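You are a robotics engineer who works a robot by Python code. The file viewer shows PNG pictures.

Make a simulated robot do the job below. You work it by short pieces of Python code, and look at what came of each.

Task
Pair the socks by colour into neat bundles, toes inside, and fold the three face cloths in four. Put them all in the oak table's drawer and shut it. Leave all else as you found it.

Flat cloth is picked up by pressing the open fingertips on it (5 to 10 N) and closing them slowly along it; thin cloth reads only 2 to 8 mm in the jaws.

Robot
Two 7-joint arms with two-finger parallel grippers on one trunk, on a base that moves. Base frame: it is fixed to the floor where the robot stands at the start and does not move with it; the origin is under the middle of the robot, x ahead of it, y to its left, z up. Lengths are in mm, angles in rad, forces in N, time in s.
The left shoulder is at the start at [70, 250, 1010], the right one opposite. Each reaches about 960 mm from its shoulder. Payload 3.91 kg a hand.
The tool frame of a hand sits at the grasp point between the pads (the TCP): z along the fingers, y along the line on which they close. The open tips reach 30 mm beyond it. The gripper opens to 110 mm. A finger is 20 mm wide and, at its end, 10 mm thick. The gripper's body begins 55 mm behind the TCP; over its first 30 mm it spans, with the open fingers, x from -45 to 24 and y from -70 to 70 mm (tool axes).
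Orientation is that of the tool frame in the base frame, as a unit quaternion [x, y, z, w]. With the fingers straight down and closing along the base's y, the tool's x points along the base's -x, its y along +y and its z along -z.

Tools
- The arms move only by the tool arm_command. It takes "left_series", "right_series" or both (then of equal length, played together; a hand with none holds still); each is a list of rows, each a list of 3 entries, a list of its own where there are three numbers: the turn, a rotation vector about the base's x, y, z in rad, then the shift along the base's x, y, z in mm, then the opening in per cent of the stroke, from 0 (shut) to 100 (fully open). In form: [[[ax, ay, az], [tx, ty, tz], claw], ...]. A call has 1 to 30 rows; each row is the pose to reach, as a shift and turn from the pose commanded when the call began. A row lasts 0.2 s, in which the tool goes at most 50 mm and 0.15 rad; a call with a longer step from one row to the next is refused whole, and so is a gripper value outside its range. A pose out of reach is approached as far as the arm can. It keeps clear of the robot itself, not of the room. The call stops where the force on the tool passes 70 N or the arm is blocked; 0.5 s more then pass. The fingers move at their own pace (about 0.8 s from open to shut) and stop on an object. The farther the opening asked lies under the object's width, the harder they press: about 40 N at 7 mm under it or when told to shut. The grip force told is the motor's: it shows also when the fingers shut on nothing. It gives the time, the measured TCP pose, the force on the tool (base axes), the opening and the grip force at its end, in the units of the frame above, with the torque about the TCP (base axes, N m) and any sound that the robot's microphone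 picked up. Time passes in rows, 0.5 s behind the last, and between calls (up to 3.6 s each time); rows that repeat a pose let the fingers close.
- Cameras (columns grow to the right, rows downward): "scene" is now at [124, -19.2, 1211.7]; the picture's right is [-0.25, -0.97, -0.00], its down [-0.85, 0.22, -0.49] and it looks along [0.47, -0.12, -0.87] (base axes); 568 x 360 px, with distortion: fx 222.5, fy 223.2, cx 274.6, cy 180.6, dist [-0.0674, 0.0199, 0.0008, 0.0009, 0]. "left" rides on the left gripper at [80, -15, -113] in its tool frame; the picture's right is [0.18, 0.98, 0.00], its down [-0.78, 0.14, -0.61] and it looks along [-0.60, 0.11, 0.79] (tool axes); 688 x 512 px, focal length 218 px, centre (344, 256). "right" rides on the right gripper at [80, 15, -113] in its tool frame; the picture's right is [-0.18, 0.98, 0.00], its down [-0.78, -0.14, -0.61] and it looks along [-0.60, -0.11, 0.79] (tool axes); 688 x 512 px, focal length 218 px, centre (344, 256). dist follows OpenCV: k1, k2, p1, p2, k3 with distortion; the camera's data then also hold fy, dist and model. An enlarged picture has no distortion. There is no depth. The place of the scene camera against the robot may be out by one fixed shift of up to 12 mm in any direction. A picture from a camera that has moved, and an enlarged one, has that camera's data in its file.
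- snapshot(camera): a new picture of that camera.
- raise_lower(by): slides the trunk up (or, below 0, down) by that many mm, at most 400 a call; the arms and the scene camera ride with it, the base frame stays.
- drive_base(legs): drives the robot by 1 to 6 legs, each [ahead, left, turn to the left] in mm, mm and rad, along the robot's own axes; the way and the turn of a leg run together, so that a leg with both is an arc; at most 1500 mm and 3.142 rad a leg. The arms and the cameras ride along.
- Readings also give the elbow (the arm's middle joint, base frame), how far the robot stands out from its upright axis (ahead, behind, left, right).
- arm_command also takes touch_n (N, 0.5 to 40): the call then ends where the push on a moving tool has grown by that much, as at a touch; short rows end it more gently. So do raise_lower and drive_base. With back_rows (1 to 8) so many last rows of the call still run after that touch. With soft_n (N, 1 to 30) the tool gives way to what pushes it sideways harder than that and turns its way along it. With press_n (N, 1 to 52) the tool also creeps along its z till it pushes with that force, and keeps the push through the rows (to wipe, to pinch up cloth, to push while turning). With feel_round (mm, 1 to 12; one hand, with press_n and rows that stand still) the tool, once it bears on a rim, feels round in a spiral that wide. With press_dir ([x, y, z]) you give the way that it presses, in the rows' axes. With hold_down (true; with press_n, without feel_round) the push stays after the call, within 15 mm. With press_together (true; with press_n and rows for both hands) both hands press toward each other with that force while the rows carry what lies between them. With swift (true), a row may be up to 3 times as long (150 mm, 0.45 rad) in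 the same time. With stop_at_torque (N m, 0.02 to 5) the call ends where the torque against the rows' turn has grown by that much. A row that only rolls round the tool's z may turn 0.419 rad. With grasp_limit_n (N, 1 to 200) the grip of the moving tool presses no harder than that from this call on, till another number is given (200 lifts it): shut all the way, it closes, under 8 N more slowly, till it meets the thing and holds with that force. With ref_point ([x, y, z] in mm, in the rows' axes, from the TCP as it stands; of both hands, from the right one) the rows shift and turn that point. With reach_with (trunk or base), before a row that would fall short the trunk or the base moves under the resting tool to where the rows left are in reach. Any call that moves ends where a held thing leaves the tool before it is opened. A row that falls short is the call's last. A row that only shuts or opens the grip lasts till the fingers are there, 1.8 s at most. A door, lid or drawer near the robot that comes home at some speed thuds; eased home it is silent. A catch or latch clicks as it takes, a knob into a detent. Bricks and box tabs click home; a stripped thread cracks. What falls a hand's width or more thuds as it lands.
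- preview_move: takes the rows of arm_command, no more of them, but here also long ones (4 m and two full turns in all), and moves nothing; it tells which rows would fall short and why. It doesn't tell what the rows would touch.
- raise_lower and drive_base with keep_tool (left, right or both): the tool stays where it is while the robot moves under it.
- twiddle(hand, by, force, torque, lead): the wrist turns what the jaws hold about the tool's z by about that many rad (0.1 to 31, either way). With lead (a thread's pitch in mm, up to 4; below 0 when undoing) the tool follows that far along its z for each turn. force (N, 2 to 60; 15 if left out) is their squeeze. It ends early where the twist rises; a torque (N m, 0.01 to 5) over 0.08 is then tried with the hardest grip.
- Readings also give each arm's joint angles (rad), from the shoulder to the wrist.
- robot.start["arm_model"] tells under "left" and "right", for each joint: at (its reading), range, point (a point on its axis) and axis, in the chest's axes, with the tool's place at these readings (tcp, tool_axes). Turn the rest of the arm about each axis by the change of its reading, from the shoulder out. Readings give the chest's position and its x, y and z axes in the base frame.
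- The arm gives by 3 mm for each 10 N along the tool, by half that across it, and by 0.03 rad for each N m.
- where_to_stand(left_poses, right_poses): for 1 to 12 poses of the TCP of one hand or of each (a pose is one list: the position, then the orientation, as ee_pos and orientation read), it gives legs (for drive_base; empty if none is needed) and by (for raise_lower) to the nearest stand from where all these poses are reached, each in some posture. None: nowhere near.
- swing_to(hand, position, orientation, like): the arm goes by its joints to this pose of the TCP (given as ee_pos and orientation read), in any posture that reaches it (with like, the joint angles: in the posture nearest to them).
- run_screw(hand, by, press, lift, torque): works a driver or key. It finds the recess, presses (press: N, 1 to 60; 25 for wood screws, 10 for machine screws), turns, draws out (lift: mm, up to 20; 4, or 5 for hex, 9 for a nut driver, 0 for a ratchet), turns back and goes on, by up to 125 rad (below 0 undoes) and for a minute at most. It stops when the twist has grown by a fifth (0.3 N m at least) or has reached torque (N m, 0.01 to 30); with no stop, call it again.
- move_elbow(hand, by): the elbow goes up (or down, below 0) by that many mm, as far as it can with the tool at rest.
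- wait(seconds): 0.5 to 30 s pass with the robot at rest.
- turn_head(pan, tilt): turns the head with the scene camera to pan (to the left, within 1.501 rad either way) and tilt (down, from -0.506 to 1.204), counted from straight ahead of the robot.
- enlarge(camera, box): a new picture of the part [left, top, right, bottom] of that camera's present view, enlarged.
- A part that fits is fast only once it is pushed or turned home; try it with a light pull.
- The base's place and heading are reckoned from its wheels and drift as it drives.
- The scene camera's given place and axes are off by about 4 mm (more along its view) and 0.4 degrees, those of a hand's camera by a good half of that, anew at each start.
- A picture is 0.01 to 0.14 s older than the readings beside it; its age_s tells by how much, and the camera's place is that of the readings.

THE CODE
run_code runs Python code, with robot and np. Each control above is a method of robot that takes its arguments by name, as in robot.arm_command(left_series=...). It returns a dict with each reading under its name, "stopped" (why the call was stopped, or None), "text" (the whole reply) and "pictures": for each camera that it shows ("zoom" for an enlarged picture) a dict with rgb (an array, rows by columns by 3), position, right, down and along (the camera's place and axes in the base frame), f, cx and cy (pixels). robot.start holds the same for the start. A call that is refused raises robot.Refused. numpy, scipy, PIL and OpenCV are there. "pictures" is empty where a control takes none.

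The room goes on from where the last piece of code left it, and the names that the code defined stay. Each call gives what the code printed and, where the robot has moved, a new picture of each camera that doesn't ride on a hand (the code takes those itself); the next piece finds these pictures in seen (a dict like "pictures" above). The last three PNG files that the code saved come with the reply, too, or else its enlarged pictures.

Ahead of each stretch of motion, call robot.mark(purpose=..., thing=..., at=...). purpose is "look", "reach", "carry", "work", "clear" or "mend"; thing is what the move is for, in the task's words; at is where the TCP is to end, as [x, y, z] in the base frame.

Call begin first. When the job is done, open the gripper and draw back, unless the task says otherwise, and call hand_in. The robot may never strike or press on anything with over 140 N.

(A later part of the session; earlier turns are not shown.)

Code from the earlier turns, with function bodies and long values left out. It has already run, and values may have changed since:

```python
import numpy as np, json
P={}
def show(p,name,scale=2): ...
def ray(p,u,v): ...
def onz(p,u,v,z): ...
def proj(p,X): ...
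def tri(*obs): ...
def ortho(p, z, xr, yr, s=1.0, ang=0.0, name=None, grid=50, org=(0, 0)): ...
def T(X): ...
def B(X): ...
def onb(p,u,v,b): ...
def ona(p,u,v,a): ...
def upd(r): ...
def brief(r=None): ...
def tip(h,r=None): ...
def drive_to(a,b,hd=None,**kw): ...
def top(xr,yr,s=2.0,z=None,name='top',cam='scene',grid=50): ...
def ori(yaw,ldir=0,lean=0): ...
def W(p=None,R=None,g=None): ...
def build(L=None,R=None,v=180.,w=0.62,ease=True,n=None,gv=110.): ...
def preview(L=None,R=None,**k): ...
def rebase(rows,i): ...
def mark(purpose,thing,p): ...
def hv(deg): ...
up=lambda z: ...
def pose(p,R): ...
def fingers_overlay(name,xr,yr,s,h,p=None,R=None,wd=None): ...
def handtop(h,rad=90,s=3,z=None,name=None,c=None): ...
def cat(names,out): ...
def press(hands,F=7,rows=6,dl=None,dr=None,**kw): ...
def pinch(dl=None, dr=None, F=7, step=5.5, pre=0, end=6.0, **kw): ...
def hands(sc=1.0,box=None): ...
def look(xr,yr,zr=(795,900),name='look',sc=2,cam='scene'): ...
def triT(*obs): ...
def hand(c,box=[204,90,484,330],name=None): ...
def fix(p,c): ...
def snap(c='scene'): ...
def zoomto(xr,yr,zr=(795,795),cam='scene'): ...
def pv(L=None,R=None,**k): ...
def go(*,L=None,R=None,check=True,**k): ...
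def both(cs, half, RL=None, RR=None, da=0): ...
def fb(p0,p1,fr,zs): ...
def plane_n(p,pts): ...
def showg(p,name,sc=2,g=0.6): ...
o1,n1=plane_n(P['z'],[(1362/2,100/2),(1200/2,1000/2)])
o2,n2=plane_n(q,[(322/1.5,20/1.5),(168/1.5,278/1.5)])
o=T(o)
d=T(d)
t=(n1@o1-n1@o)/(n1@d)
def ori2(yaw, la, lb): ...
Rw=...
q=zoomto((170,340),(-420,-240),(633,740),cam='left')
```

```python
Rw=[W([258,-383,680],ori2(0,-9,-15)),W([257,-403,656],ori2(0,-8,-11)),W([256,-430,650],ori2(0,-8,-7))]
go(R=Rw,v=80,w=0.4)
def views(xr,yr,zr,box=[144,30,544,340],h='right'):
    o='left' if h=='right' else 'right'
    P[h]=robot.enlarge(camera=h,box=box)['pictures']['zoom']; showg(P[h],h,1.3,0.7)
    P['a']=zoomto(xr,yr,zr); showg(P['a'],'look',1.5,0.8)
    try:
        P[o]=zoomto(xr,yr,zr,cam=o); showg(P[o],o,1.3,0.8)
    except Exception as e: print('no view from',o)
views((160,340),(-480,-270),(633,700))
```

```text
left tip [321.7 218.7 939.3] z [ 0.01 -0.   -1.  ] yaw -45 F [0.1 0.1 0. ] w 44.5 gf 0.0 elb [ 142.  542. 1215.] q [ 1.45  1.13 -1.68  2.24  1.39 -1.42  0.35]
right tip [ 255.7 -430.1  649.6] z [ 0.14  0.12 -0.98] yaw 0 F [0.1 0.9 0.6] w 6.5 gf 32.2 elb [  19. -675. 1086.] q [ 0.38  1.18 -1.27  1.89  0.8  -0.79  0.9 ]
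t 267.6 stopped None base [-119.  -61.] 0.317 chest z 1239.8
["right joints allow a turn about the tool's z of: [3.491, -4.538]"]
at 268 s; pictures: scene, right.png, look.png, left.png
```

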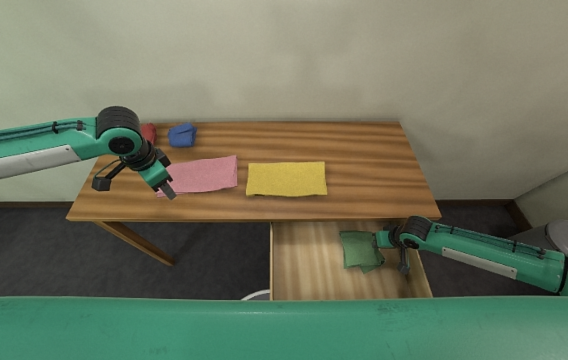

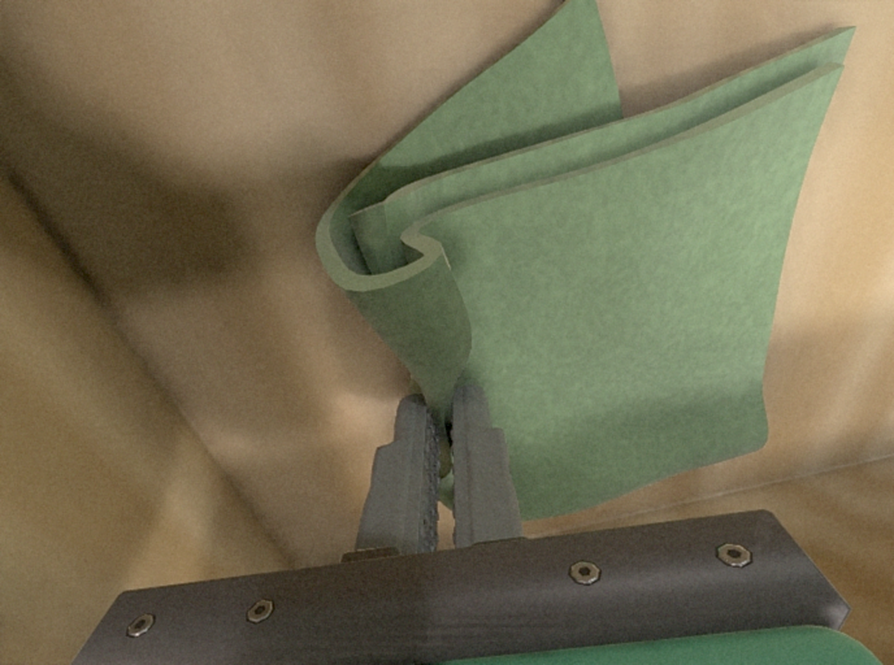

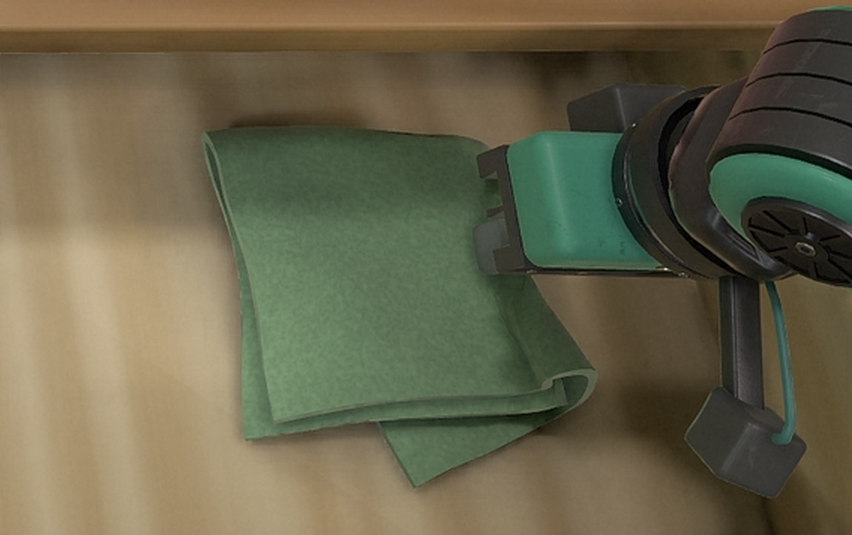

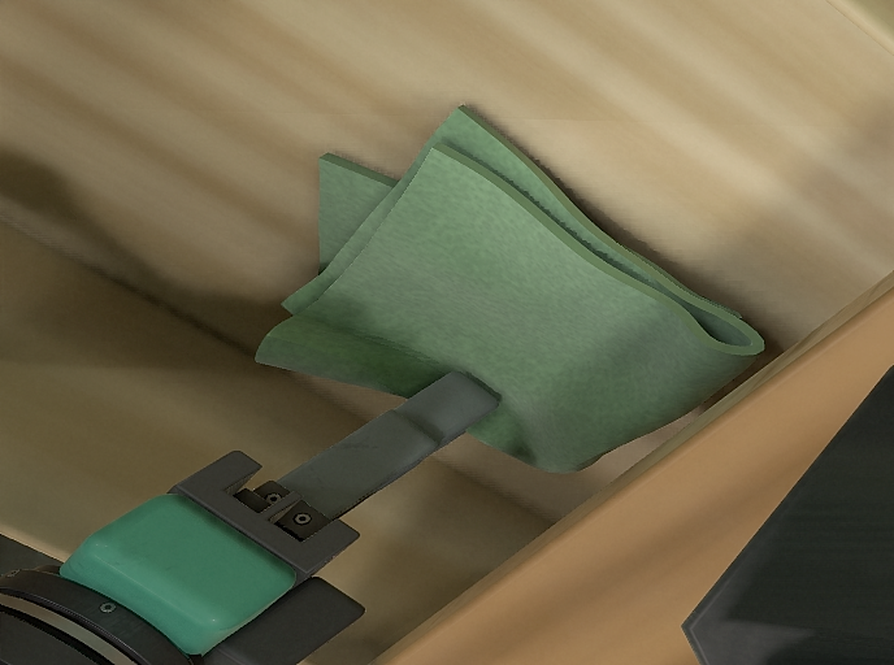

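```python
P['t']=top((140,350),(-490,-270),3.5,z=643,name='t2')
p0=tip('right')[0].copy()
mark('mend','green face cloth',[235,-325,640])
go(R=[W(p0+[0,0,3],g=28)],gv=45,ease=False,quiet=True)
go(R=[W(p0+[-3,2,38],ori2(0,-7,-3),34),W([240,-365,695],ori2(4,-4,4),36),W([232,-322,672],ori2(8,-2,8))],v=110)
views((160,340),(-480,-270),(633,700))
P['t']=top((140,350),(-490,-270),3.5,z=643,name='t2',cam='right',grid=20); fingers_overlay('t2',(140,350),(-490,-270),3.5,'right')
```

```text
left tip [321.8 219.1 939.2] z [ 0.01 -0.   -1.  ] yaw -45 F [0.2 0.  0. ] w 44.5 gf 0.1 elb [ 142.  542. 1216.] q [ 1.45  1.13 -1.68  2.24  1.39 -1.42  0.35]
right tip [ 231.8 -321.3  671.8] z [ 0.04 -0.14 -0.99] yaw 8 F [-0.3  0.2 -0.7] w 34.6 gf 0.1 elb [  76. -611. 1006.] q [ 0.48  0.89 -1.35  2.03  0.58 -1.42  1.06]
t 271.5 stopped None base [-119.  -61.] 0.317 chest z 1240.4
["right joints allow a turn about the tool's z of: [3.142, -4.712]"]
at 271 s; pictures: scene, look.png, left.png, t2.png
```

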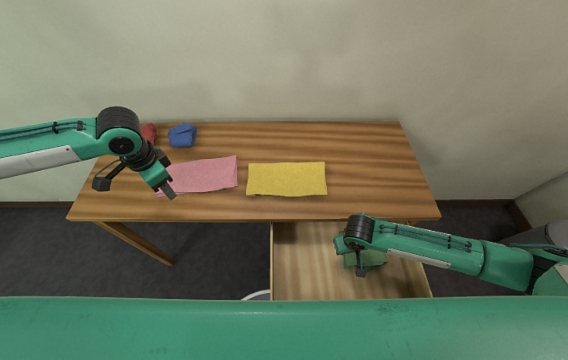

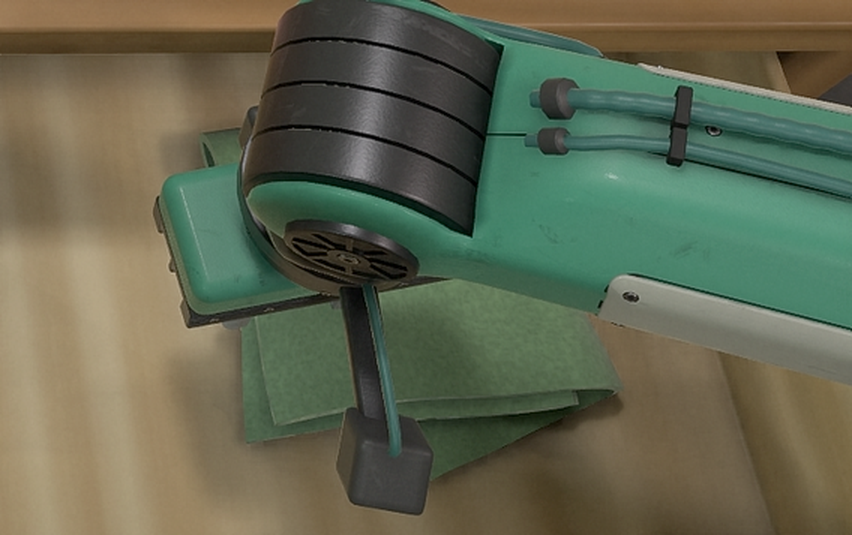

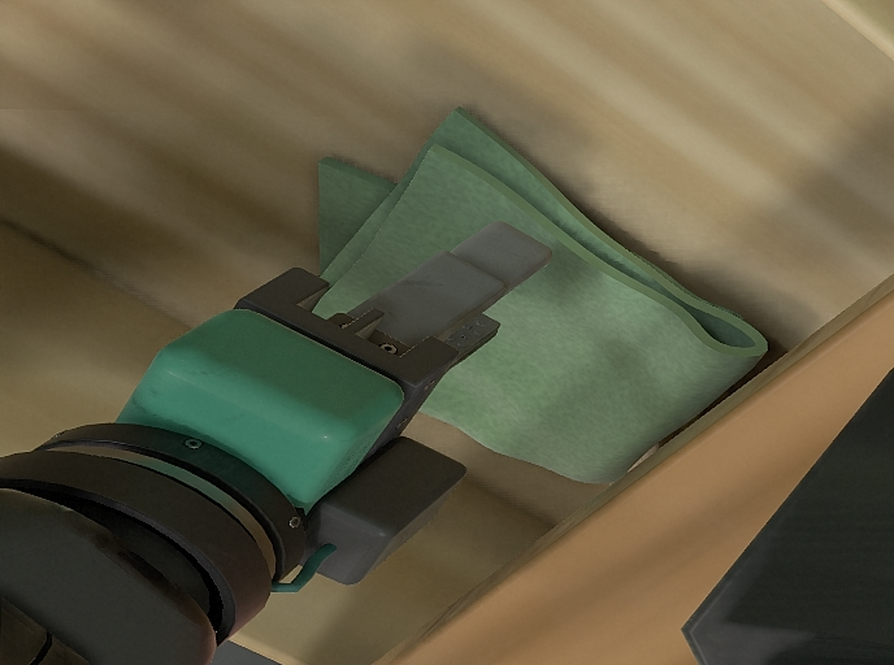

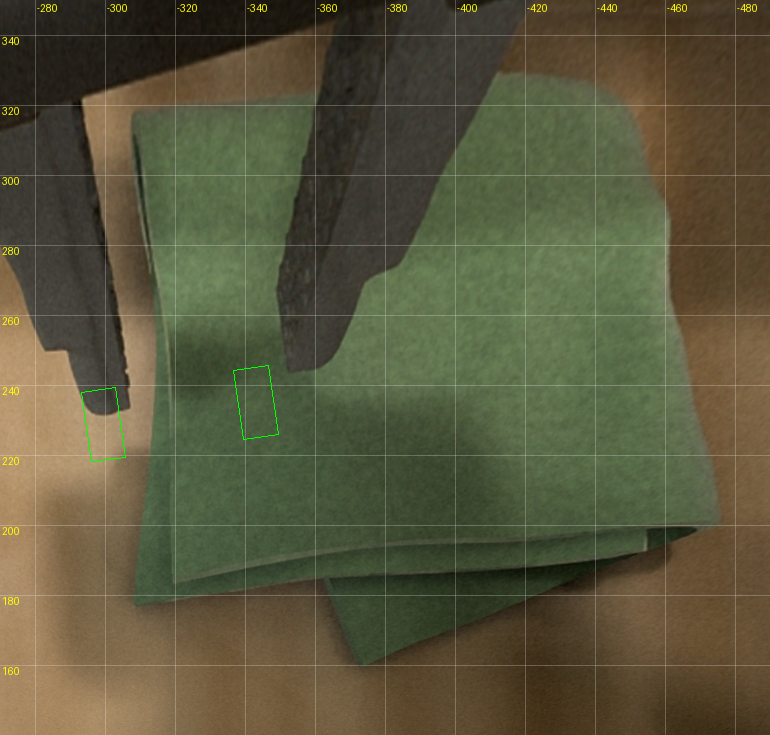

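```python
go(R=[W([243,-322,655],ori2(2,-3,14)),W([245,-322.5,644])],v=60,quiet=True)
r=press(('right',),7,4); assert T(r['right_force'])[2]>4
hand('right',[224,110,464,320],name='before')
r=pinch(None,hv(-88)*0.97,end=6,step=5)
hand('right',[224,110,464,320])
```

```text
left tip [321.7 219.3 939.2] z [ 0.01 -0.   -1.  ] yaw -45 F [0.2 0.  0. ] w 44.5 gf 0.1 elb [ 142.  542. 1216.] q [ 1.45  1.13 -1.68  2.24  1.39 -1.42  0.35]
right tip [ 245.2 -324.6  635.1] z [ 0.05 -0.24 -0.97] yaw 1 F [0.6 0.5 1.2] w 34.6 gf 0.1 elb [  82. -585.  979.] q [ 0.45  0.8  -1.35  1.9   0.48 -1.46  1.16]
t 273.9 stopped None base [-119.  -61.] 0.317 chest z 1240.4
["right joints allow a turn about the tool's z of: [2.967, -4.712]"]
Traceback (most recent call last):
  File "code89", line 3, in <module>
    r=press(('right',),7,4); assert T(r['right_force'])[2]>4
                                    ^^^^^^^^^^^^^^^^^^^^^^^^
AssertionError
at 274 s; pictures: scene
```

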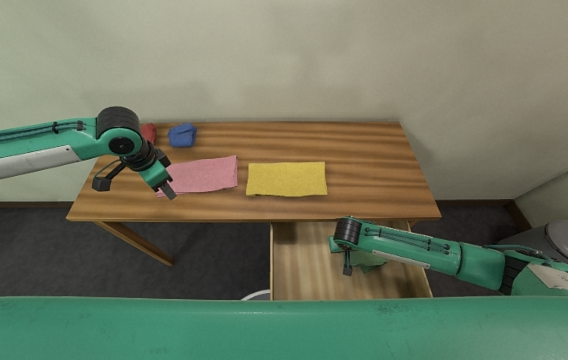

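```python
r=press(('right',),7,2); assert T(r['right_force'])[2]>4
hand('right',[224,110,464,320],name='before')
r=pinch(None,hv(-88)*0.97,end=6,step=5)
hand('right',[224,110,464,320])
```

```text
left tip [321.6 219.4 939.2] z [ 0.01 -0.   -1.  ] yaw -45 F [ 0.1 -0.   0. ] w 44.5 gf 0.1 elb [ 142.  542. 1216.] q [ 1.45  1.13 -1.68  2.24  1.39 -1.42  0.35]
right tip [ 245.5 -325.4  633.3] z [ 0.05 -0.24 -0.97] yaw 2 F [0.3 1.2 2.9] w 34.5 gf 0.1 elb [  82. -585.  979.] q [ 0.45  0.8  -1.35  1.89  0.48 -1.46  1.16]
t 274.6 stopped None base [-119.  -61.] 0.317 chest z 1240.4
["right joints allow a turn about the tool's z of: [2.967, -4.712]"]
Traceback (most recent call last):
  File "code90", line 2, in <module>
    r=press(('right',),7,2); assert T(r['right_force'])[2]>4
                                    ^^^^^^^^^^^^^^^^^^^^^^^^
AssertionError
at 275 s; pictures: scene
```

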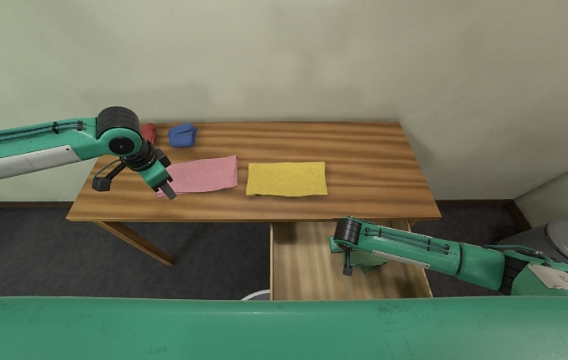

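```python
views((180,330),(-380,-280),(630,680),box=[224,110,464,320])
```

```text
at 275 s; pictures: right.png, look.png, left.png
```

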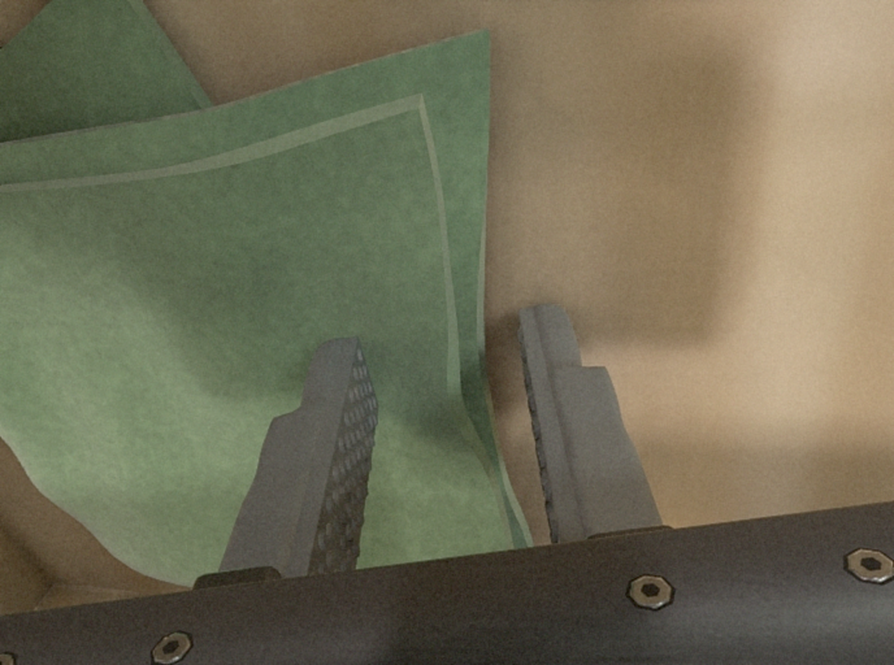

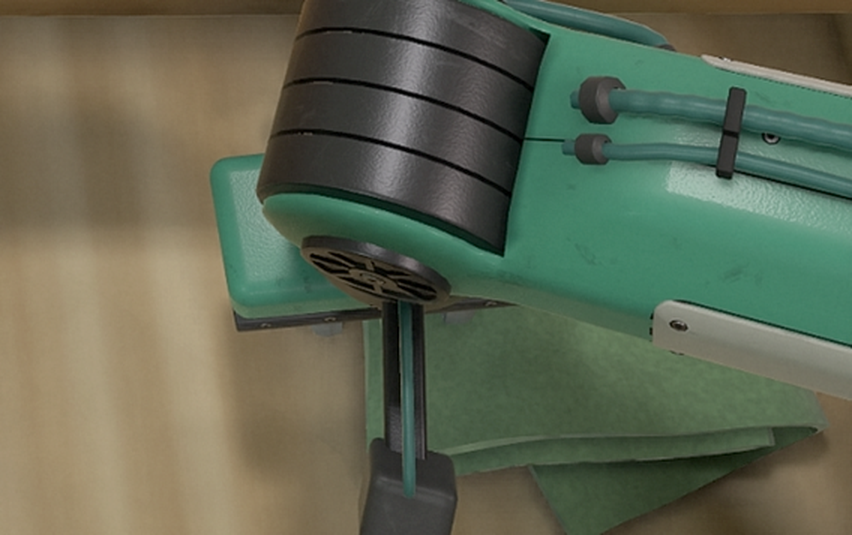

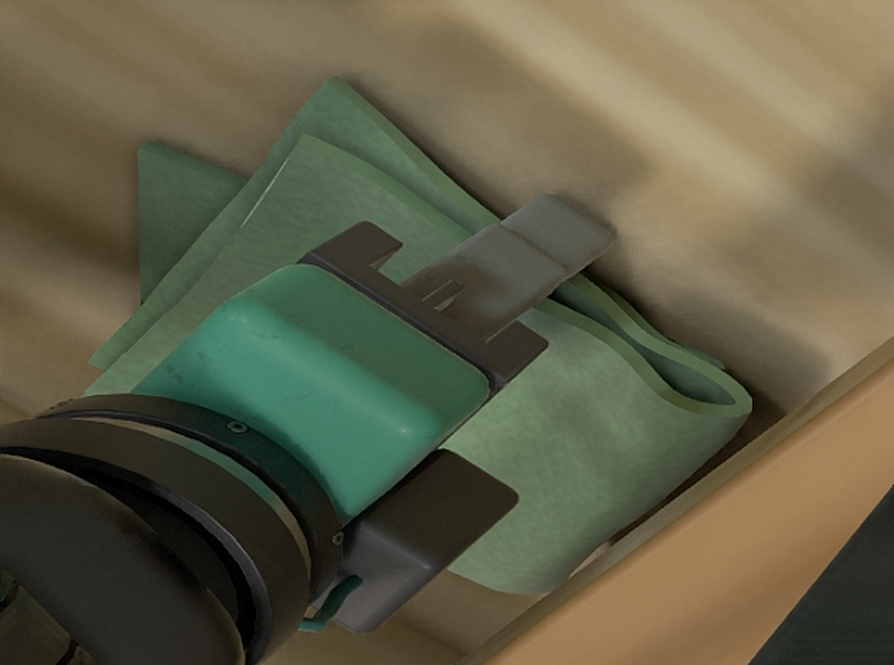

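```python
r=pinch(None,hv(-88)*0.97,end=6,step=5,pre=4)
views((180,330),(-380,-280),(630,680),box=[224,110,464,320])
```

```text
left tip [321.5 219.6 939.2] z [ 0.01 -0.   -1.  ] yaw -45 F [ 0.1 -0.   0. ] w 44.5 gf 0.0 elb [ 143.  541. 1216.] q [ 1.45  1.13 -1.68  2.24  1.39 -1.42  0.35]
right tip [ 246.6 -338.1  634.6] z [ 0.05 -0.24 -0.97] yaw 1 F [-0.7  2.8  6.8] w 7.3 gf 16.2 elb [  78. -593.  986.] q [ 0.44  0.83 -1.35  1.9   0.49 -1.43  1.14]
t 277.0 stopped None base [-119.  -61.] 0.317 chest z 1240.4
["right joints allow a turn about the tool's z of: [3.142, -4.712]"]
at 277 s; pictures: scene, right.png, look.png, left.png
```

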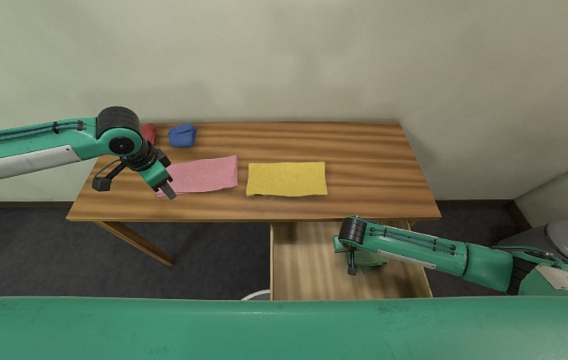

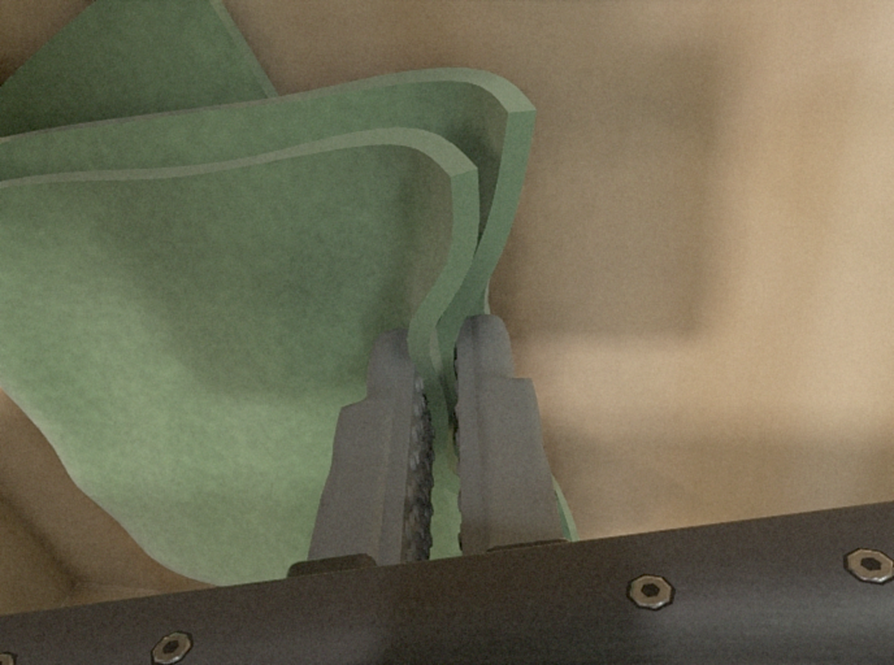

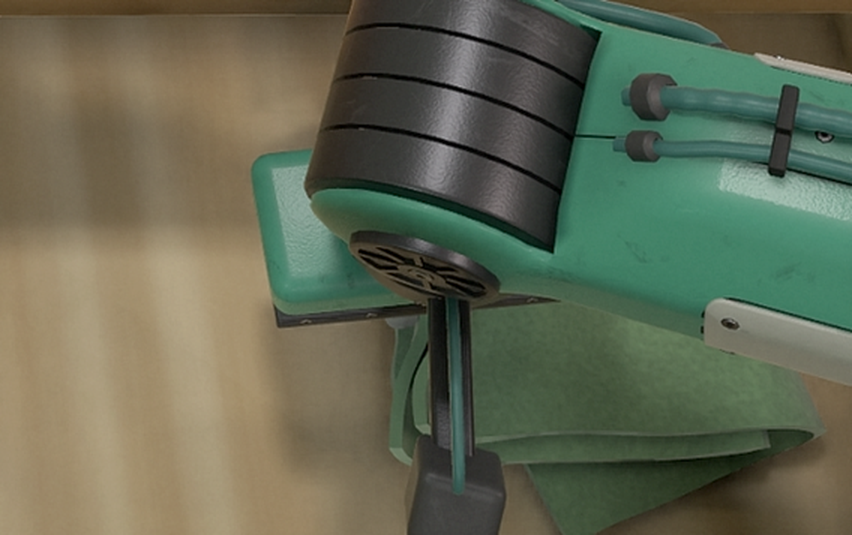

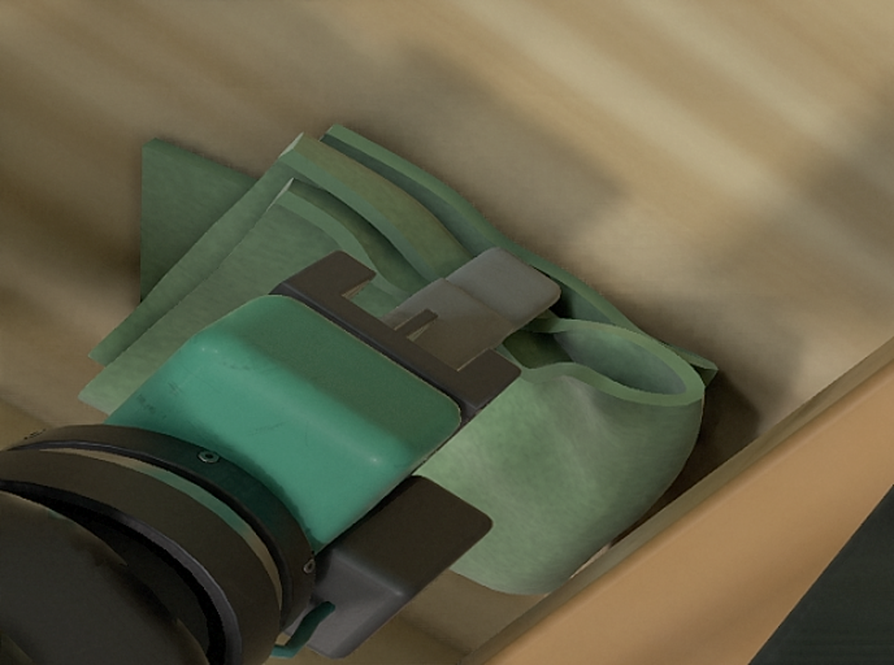

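```python
mark('mend','green face cloth',[215,-290,915])
go(R=[W([238,-345,680],ori2(1,-2,8)),W([218,-375,760],ori2(0,0,0)),W([215,-370,850]),W([225,-300,918])],v=130)
views((140,300),(-380,-220),(640,940),box=[224,60,464,300])
```

```text
left tip [321.5 218.9 939.4] z [ 0.01 -0.   -1.  ] yaw -45 F [ 0.1 -0.   0.1] w 44.5 gf 0.1 elb [ 142.  542. 1215.] q [ 1.45  1.13 -1.68  2.24  1.39 -1.43  0.35]
right tip [ 224.8 -302.4  915.6] z [-0. -0. -1.] yaw 0 F [-0.2  0.1 -0.7] w 4.6 gf 39.7 elb [ 103. -649. 1088.] q [ 0.74  1.05 -1.06  2.48  1.15 -1.73  1.29]
t 280.4 stopped None base [-119.  -61.] 0.317 chest z 1239.1
["right joints allow a turn about the tool's z of: [1.745, -4.363]"]
at 283 s; pictures: scene, right.png, look.png, left.png
```

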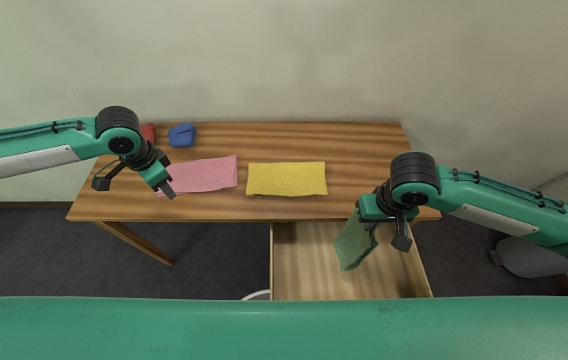

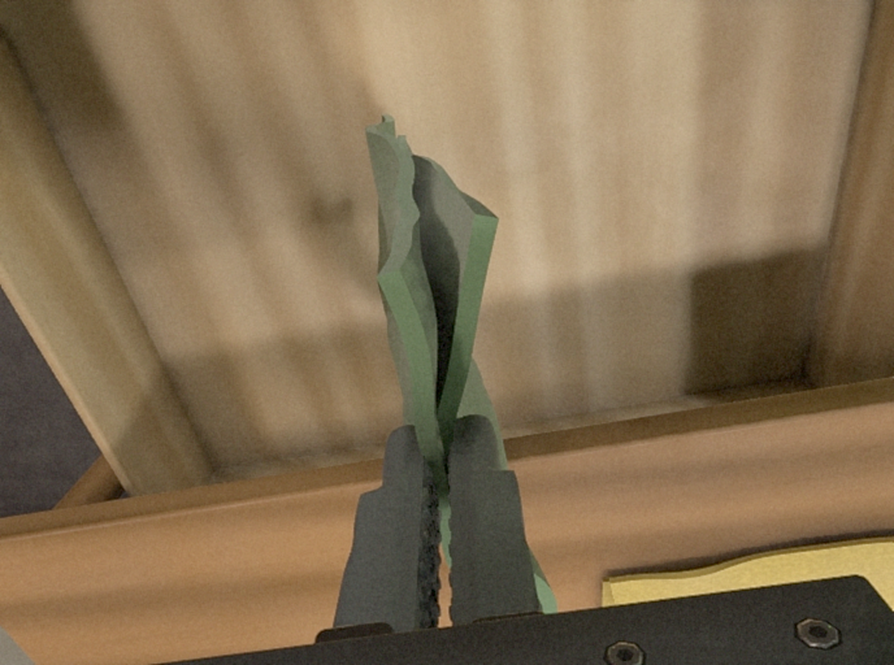

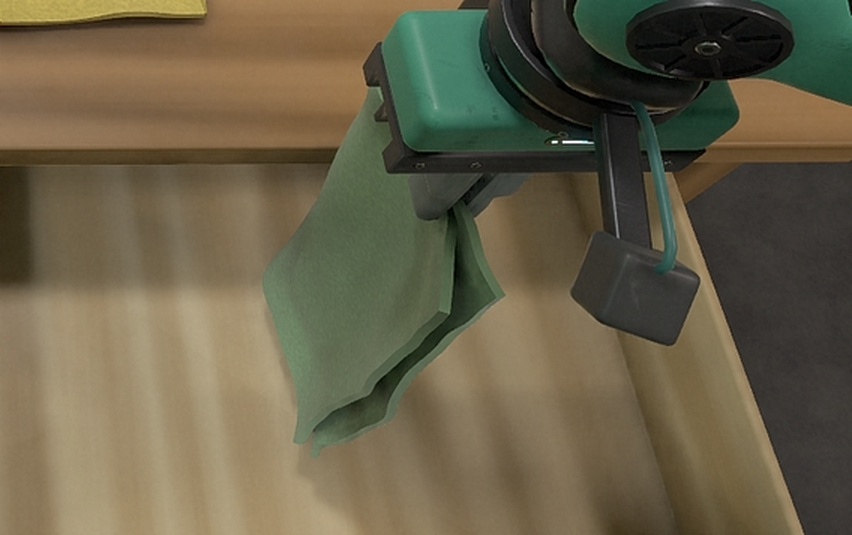

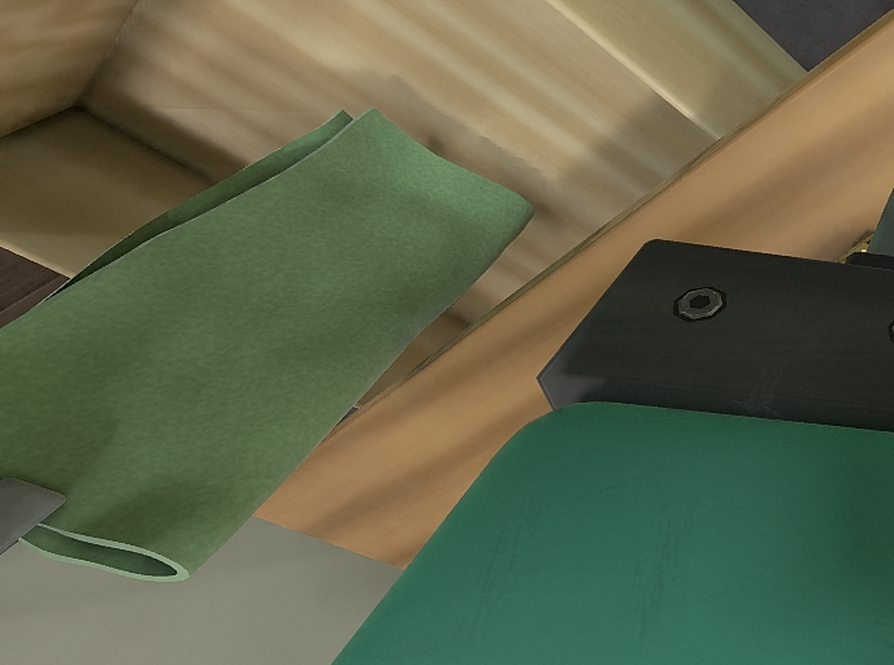

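```python
bb=-440
mark('work','green face cloth',[288,bb,797])
Rw=[W([190,-380,916],ori2(45,10,0)),W([108,bb,906],ori2(90,25,0)),W([130,bb,884],ori2(90,25,0)),W([205,bb,840],ori2(90,20,0)),W([288,bb,797],ori2(90,10,0))]
go(R=Rw,v=130,w=0.62)
views((110,310),(-520,-360),(633,800),box=[224,40,544,300])
```

```text
left tip [321.7 218.6 939.5] z [ 0.01 -0.   -1.  ] yaw -45 F [-0.2 -0.   0. ] w 44.5 gf 0.0 elb [ 142.  542. 1216.] q [ 1.45  1.13 -1.68  2.24  1.39 -1.42  0.35]
right tip [ 286.7 -440.6  797. ] z [-0.19 -0.   -0.98] yaw 90 F [-2.7  0.1 -1.3] w 4.5 gf 40.1 elb [  58. -676. 1116.] q [ 0.66  1.19 -1.13  1.99  1.24 -1.45 -0.82]
t 288.6 stopped None base [-119.  -61.] 0.317 chest z 1240.1
["right joints allow a turn about the tool's z of: [3.84, -2.094]"]
at 289 s; pictures: scene, right.png, look.png, left.png
```

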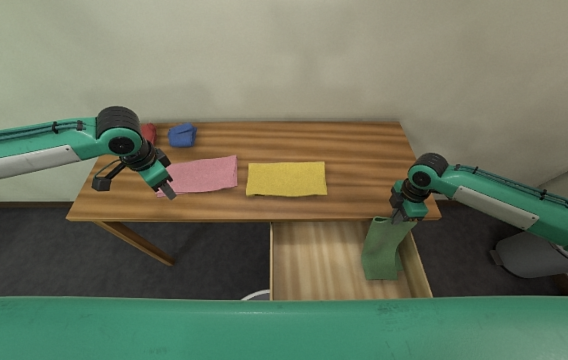

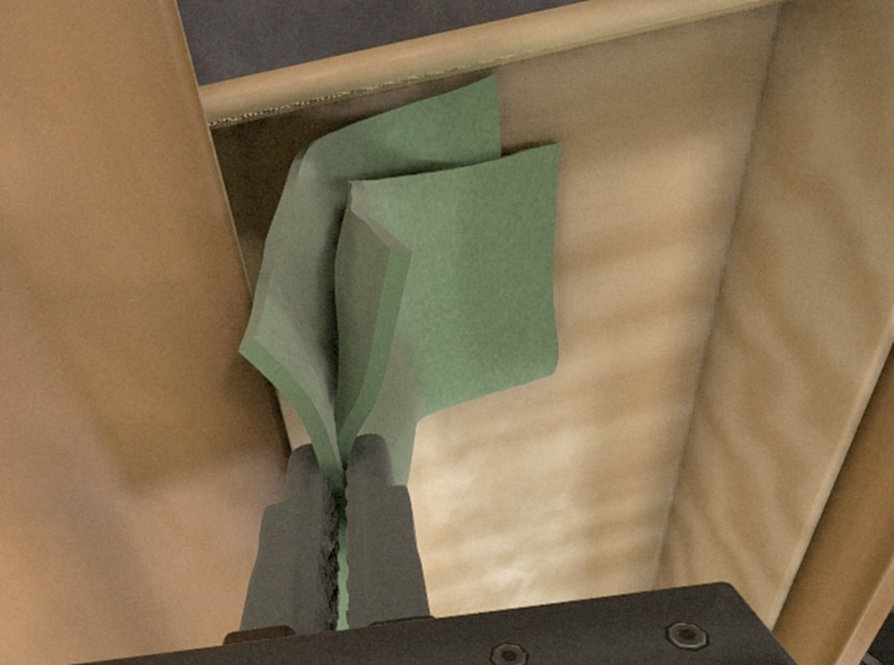

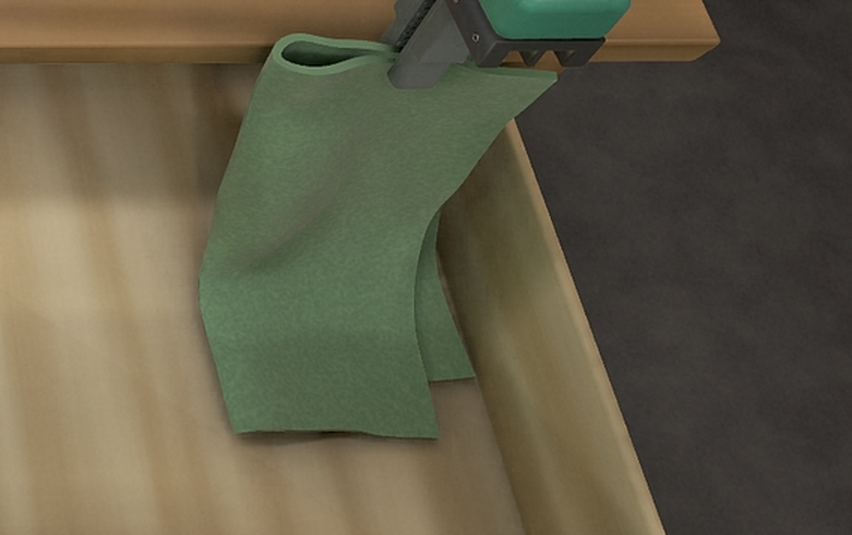

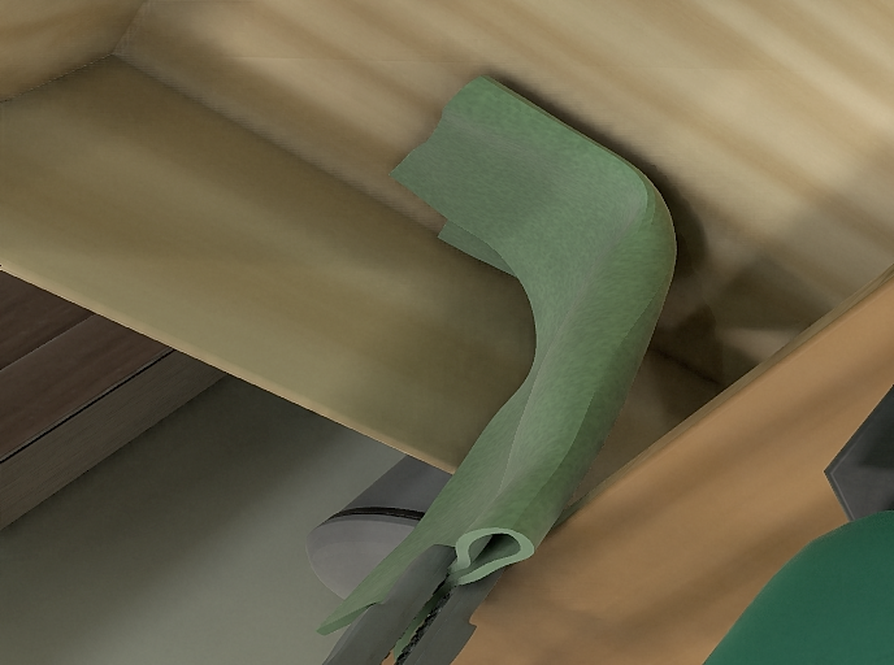

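```python
for n,uv,z in [('inner',(559,144),636),('outer',(495,75),632),('crease',(555,372),638)]: print(n,T(onz(P['right'],uv[0]/1.3,uv[1]/1.3,z)).round())
print(triT((P['right'],559/1.3,144/1.3),(P['a'],439/1.5,438/1.5)),triT((P['right'],495/1.3,75/1.3),(P['a'],473/1.5,377/1.5)))
print('top near free corner',triT((P['right'],405/1.3,252/1.3),(P['a'],557/1.5,76/1.5)))
print('wall foot',[T(onz(P['a'],u/1.5,v/1.5,628)).round() for u,v in [(522,530),(476,380)]])
```

```text
inner [ 143. -494.  636.]
outer [ 172. -524.  632.]
crease [ 140. -383.  638.]
(array([ 141.6, -492.2,  630.8]), [1.9, 1.9]) (array([ 172.9, -522.8,  628.7]), [2.4, 2.4])
top near free corner (array([ 270.8, -498.2,  823.1]), [1.4, 1.4])
wall foot [array([  98., -521.,  628.]), array([ 173., -522.,  628.])]
at 289 s; pictures: none, as the robot has not moved
```

```python
mark('mend','green face cloth',[605,-436,815])
Rw=[W([283,-438,818],ori2(90,10,0)),W([325,-436,832],ori2(90,10,0)),W([450,-436,826],ori2(90,8,0)),W([603,-436,816],ori2(90,0,0))]
go(R=Rw,v=105,w=0.5)
P['right']=snap('right'); show(P['right'],'right',1.3)
P['t']=top((290,640),(-560,-310),2.5,z=803,name='t2')
```

```text
left tip [321.8 219.  939.2] z [ 0.01 -0.   -1.  ] yaw -45 F [-0.1  0.1  0.2] w 44.5 gf 0.1 elb [ 142.  542. 1216.] q [ 1.45  1.13 -1.68  2.25  1.38 -1.42  0.35]
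right tip [ 604.2 -435.5  814.8] z [ 0.01  0.   -1.  ] yaw 90 F [-0.3  0.5 -0.5] w 4.5 gf 40.0 elb [ 245. -535. 1084.] q [ 1.05  0.64 -1.12  1.04  1.15 -1.46 -1.24]
t 293.1 stopped None base [-119.  -61.] 0.317 chest z 1240.1
["right joints allow a turn about the tool's z of: [5.061, -1.745]"]
at 293 s; pictures: scene, right.png, t2.png
```

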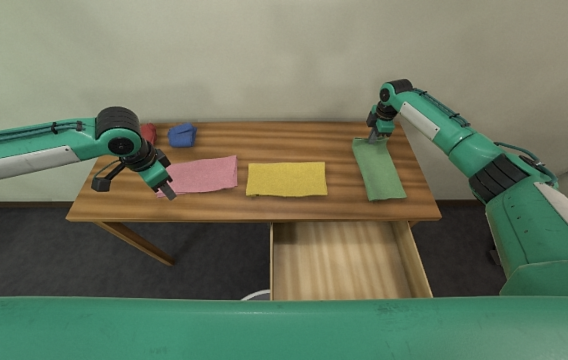

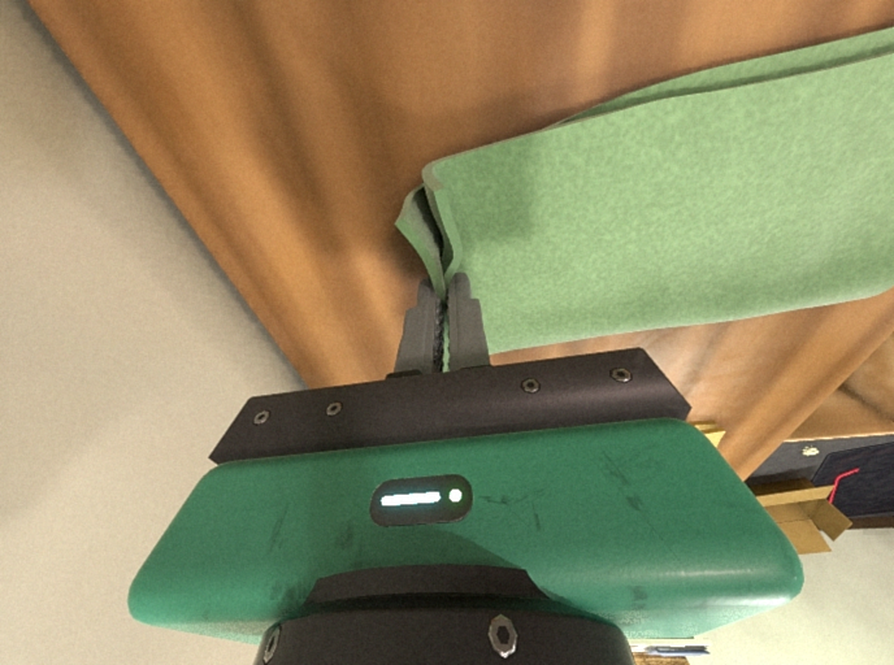

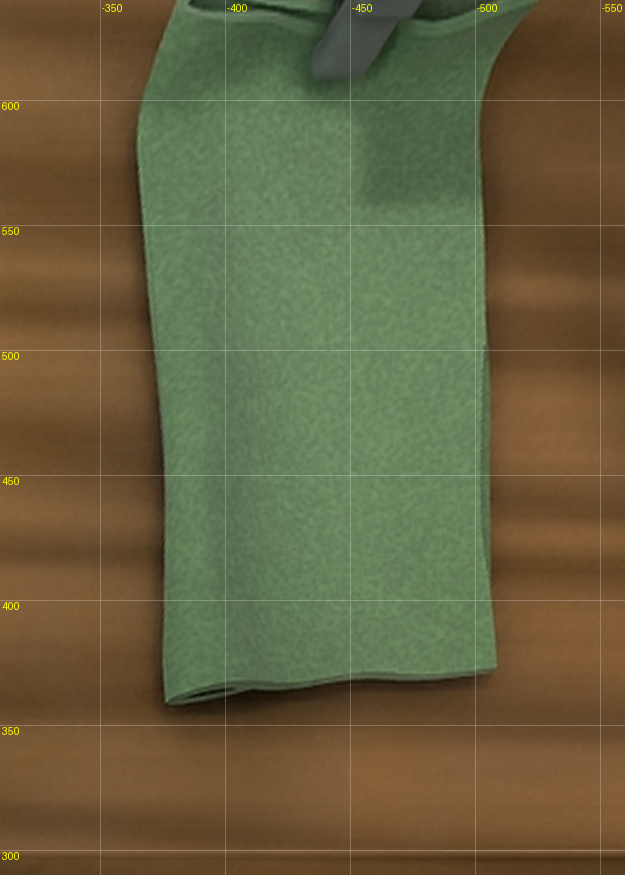

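```python
mark('work','green face cloth',[383,-443,812])
Rw=[W([580,-436,853],ori2(90,-4,0)),W([540,-437,889],ori2(91,-9,0)),W([488,-439,901],ori2(92,-14,0)),W([436,-441,885],ori2(93,-20,0)),W([398,-443,848],ori2(94,-26,0)),W([384,-443.5,814],ori2(94,-30,0))]
go(R=Rw,v=110,w=0.5)
P['right']=robot.enlarge(camera='right',box=[144,30,544,340])['pictures']['zoom']; show(P['right'],'right',1.3)
P['a']=look((330,520),(-540,-350),(795,830),sc=1.5)
q=look((340,510),(-520,-360),(795,830),sc=1.3,cam='left',name='left')
```

```text
left tip [321.8 218.6 939.4] z [ 0.01 -0.   -1.  ] yaw -45 F [-0.  -0.1  0.2] w 44.5 gf 0.1 elb [ 142.  542. 1216.] q [ 1.45  1.13 -1.68  2.24  1.39 -1.42  0.35]
right tip [ 383.8 -442.9  815. ] z [ 0.5  -0.   -0.87] yaw 95 F [-0.1 -0.1  0.3] w 4.5 gf 39.9 elb [  25. -689. 1132.] q [ 0.52  1.28 -1.1   2.11  0.57 -0.94 -0.58]
t 296.8 stopped None base [-119.  -61.] 0.317 chest z 1240.4
["right joints allow a turn about the tool's z of: [5.061, -2.618]"]
at 297 s; pictures: scene, right.png, look.png, left.png
```

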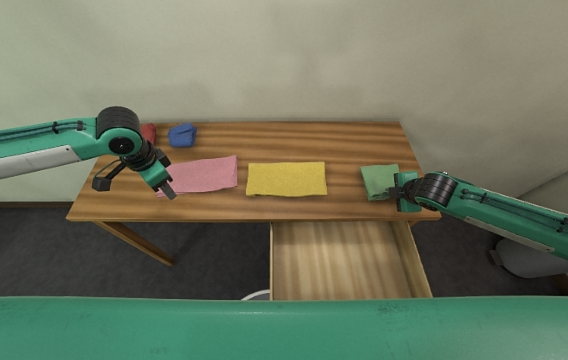

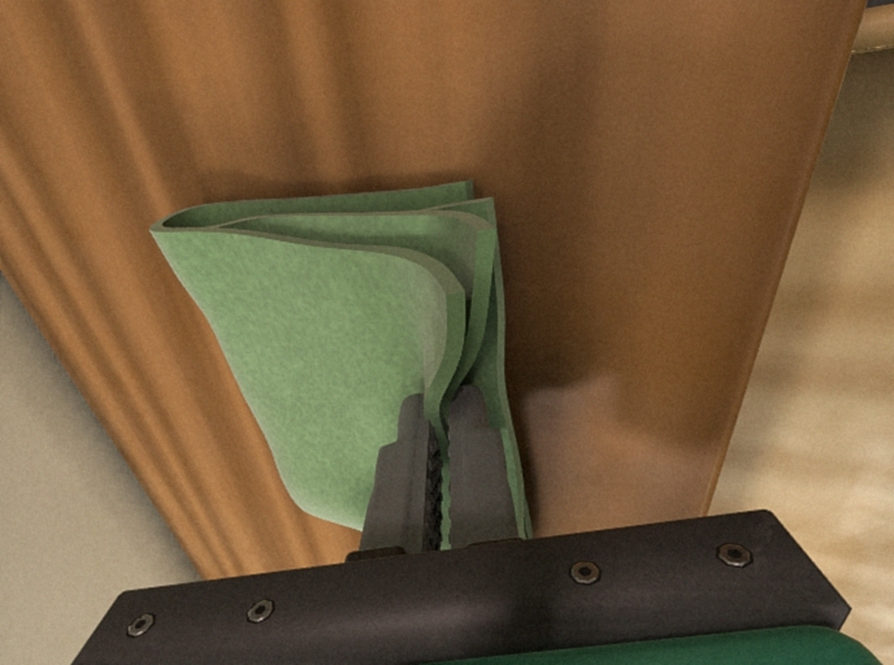

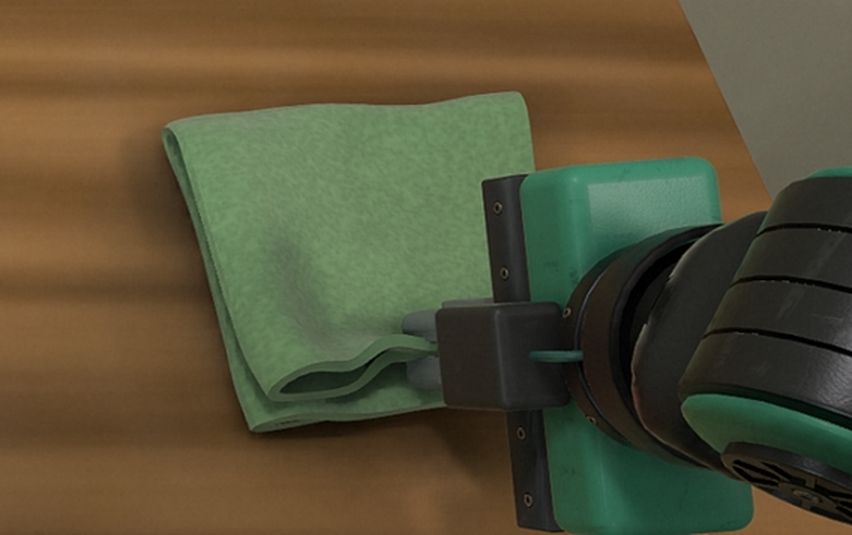

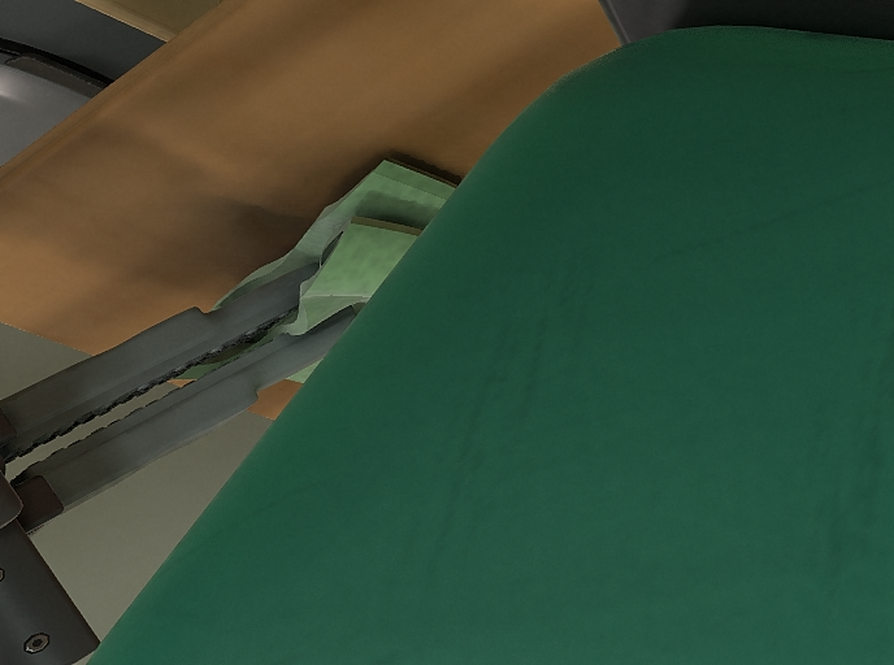

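```python
mark('reach','green face cloth',[381,-442,803])
go(R=[W([383,-443,819],ori2(94,-25,0),22),W([378,-443,824],ori2(94,-17,0),48)],gv=50,w=0.4)
P['right']=robot.enlarge(camera='right',box=[144,30,544,340])['pictures']['zoom']; show(P['right'],'right',1.3)
P['a']=look((330,520),(-540,-350),(795,830),sc=1.5)
handtop('right',z=803,rad=100,s=3.5,c=[420,-440]);
```

```text
left tip [321.8 218.6 939.2] z [ 0.01 -0.   -1.  ] yaw -45 F [-0.  -0.1  0.2] w 44.5 gf 0.0 elb [ 142.  542. 1215.] q [ 1.45  1.13 -1.68  2.24  1.39 -1.42  0.35]
right tip [ 378.6 -444.   824. ] z [ 0.29  0.   -0.96] yaw 94 F [ 0.2  0.  -0.7] w 47.5 gf 0.0 elb [  47. -685. 1133.] q [ 0.67  1.25 -1.13  2.05  0.91 -1.12 -0.77]
t 298.5 stopped None base [-119.  -61.] 0.317 chest z 1239.7
["right joints allow a turn about the tool's z of: [5.236, -2.269]"]
at 299 s; pictures: scene, right.png, look.png, ht_right.png
```

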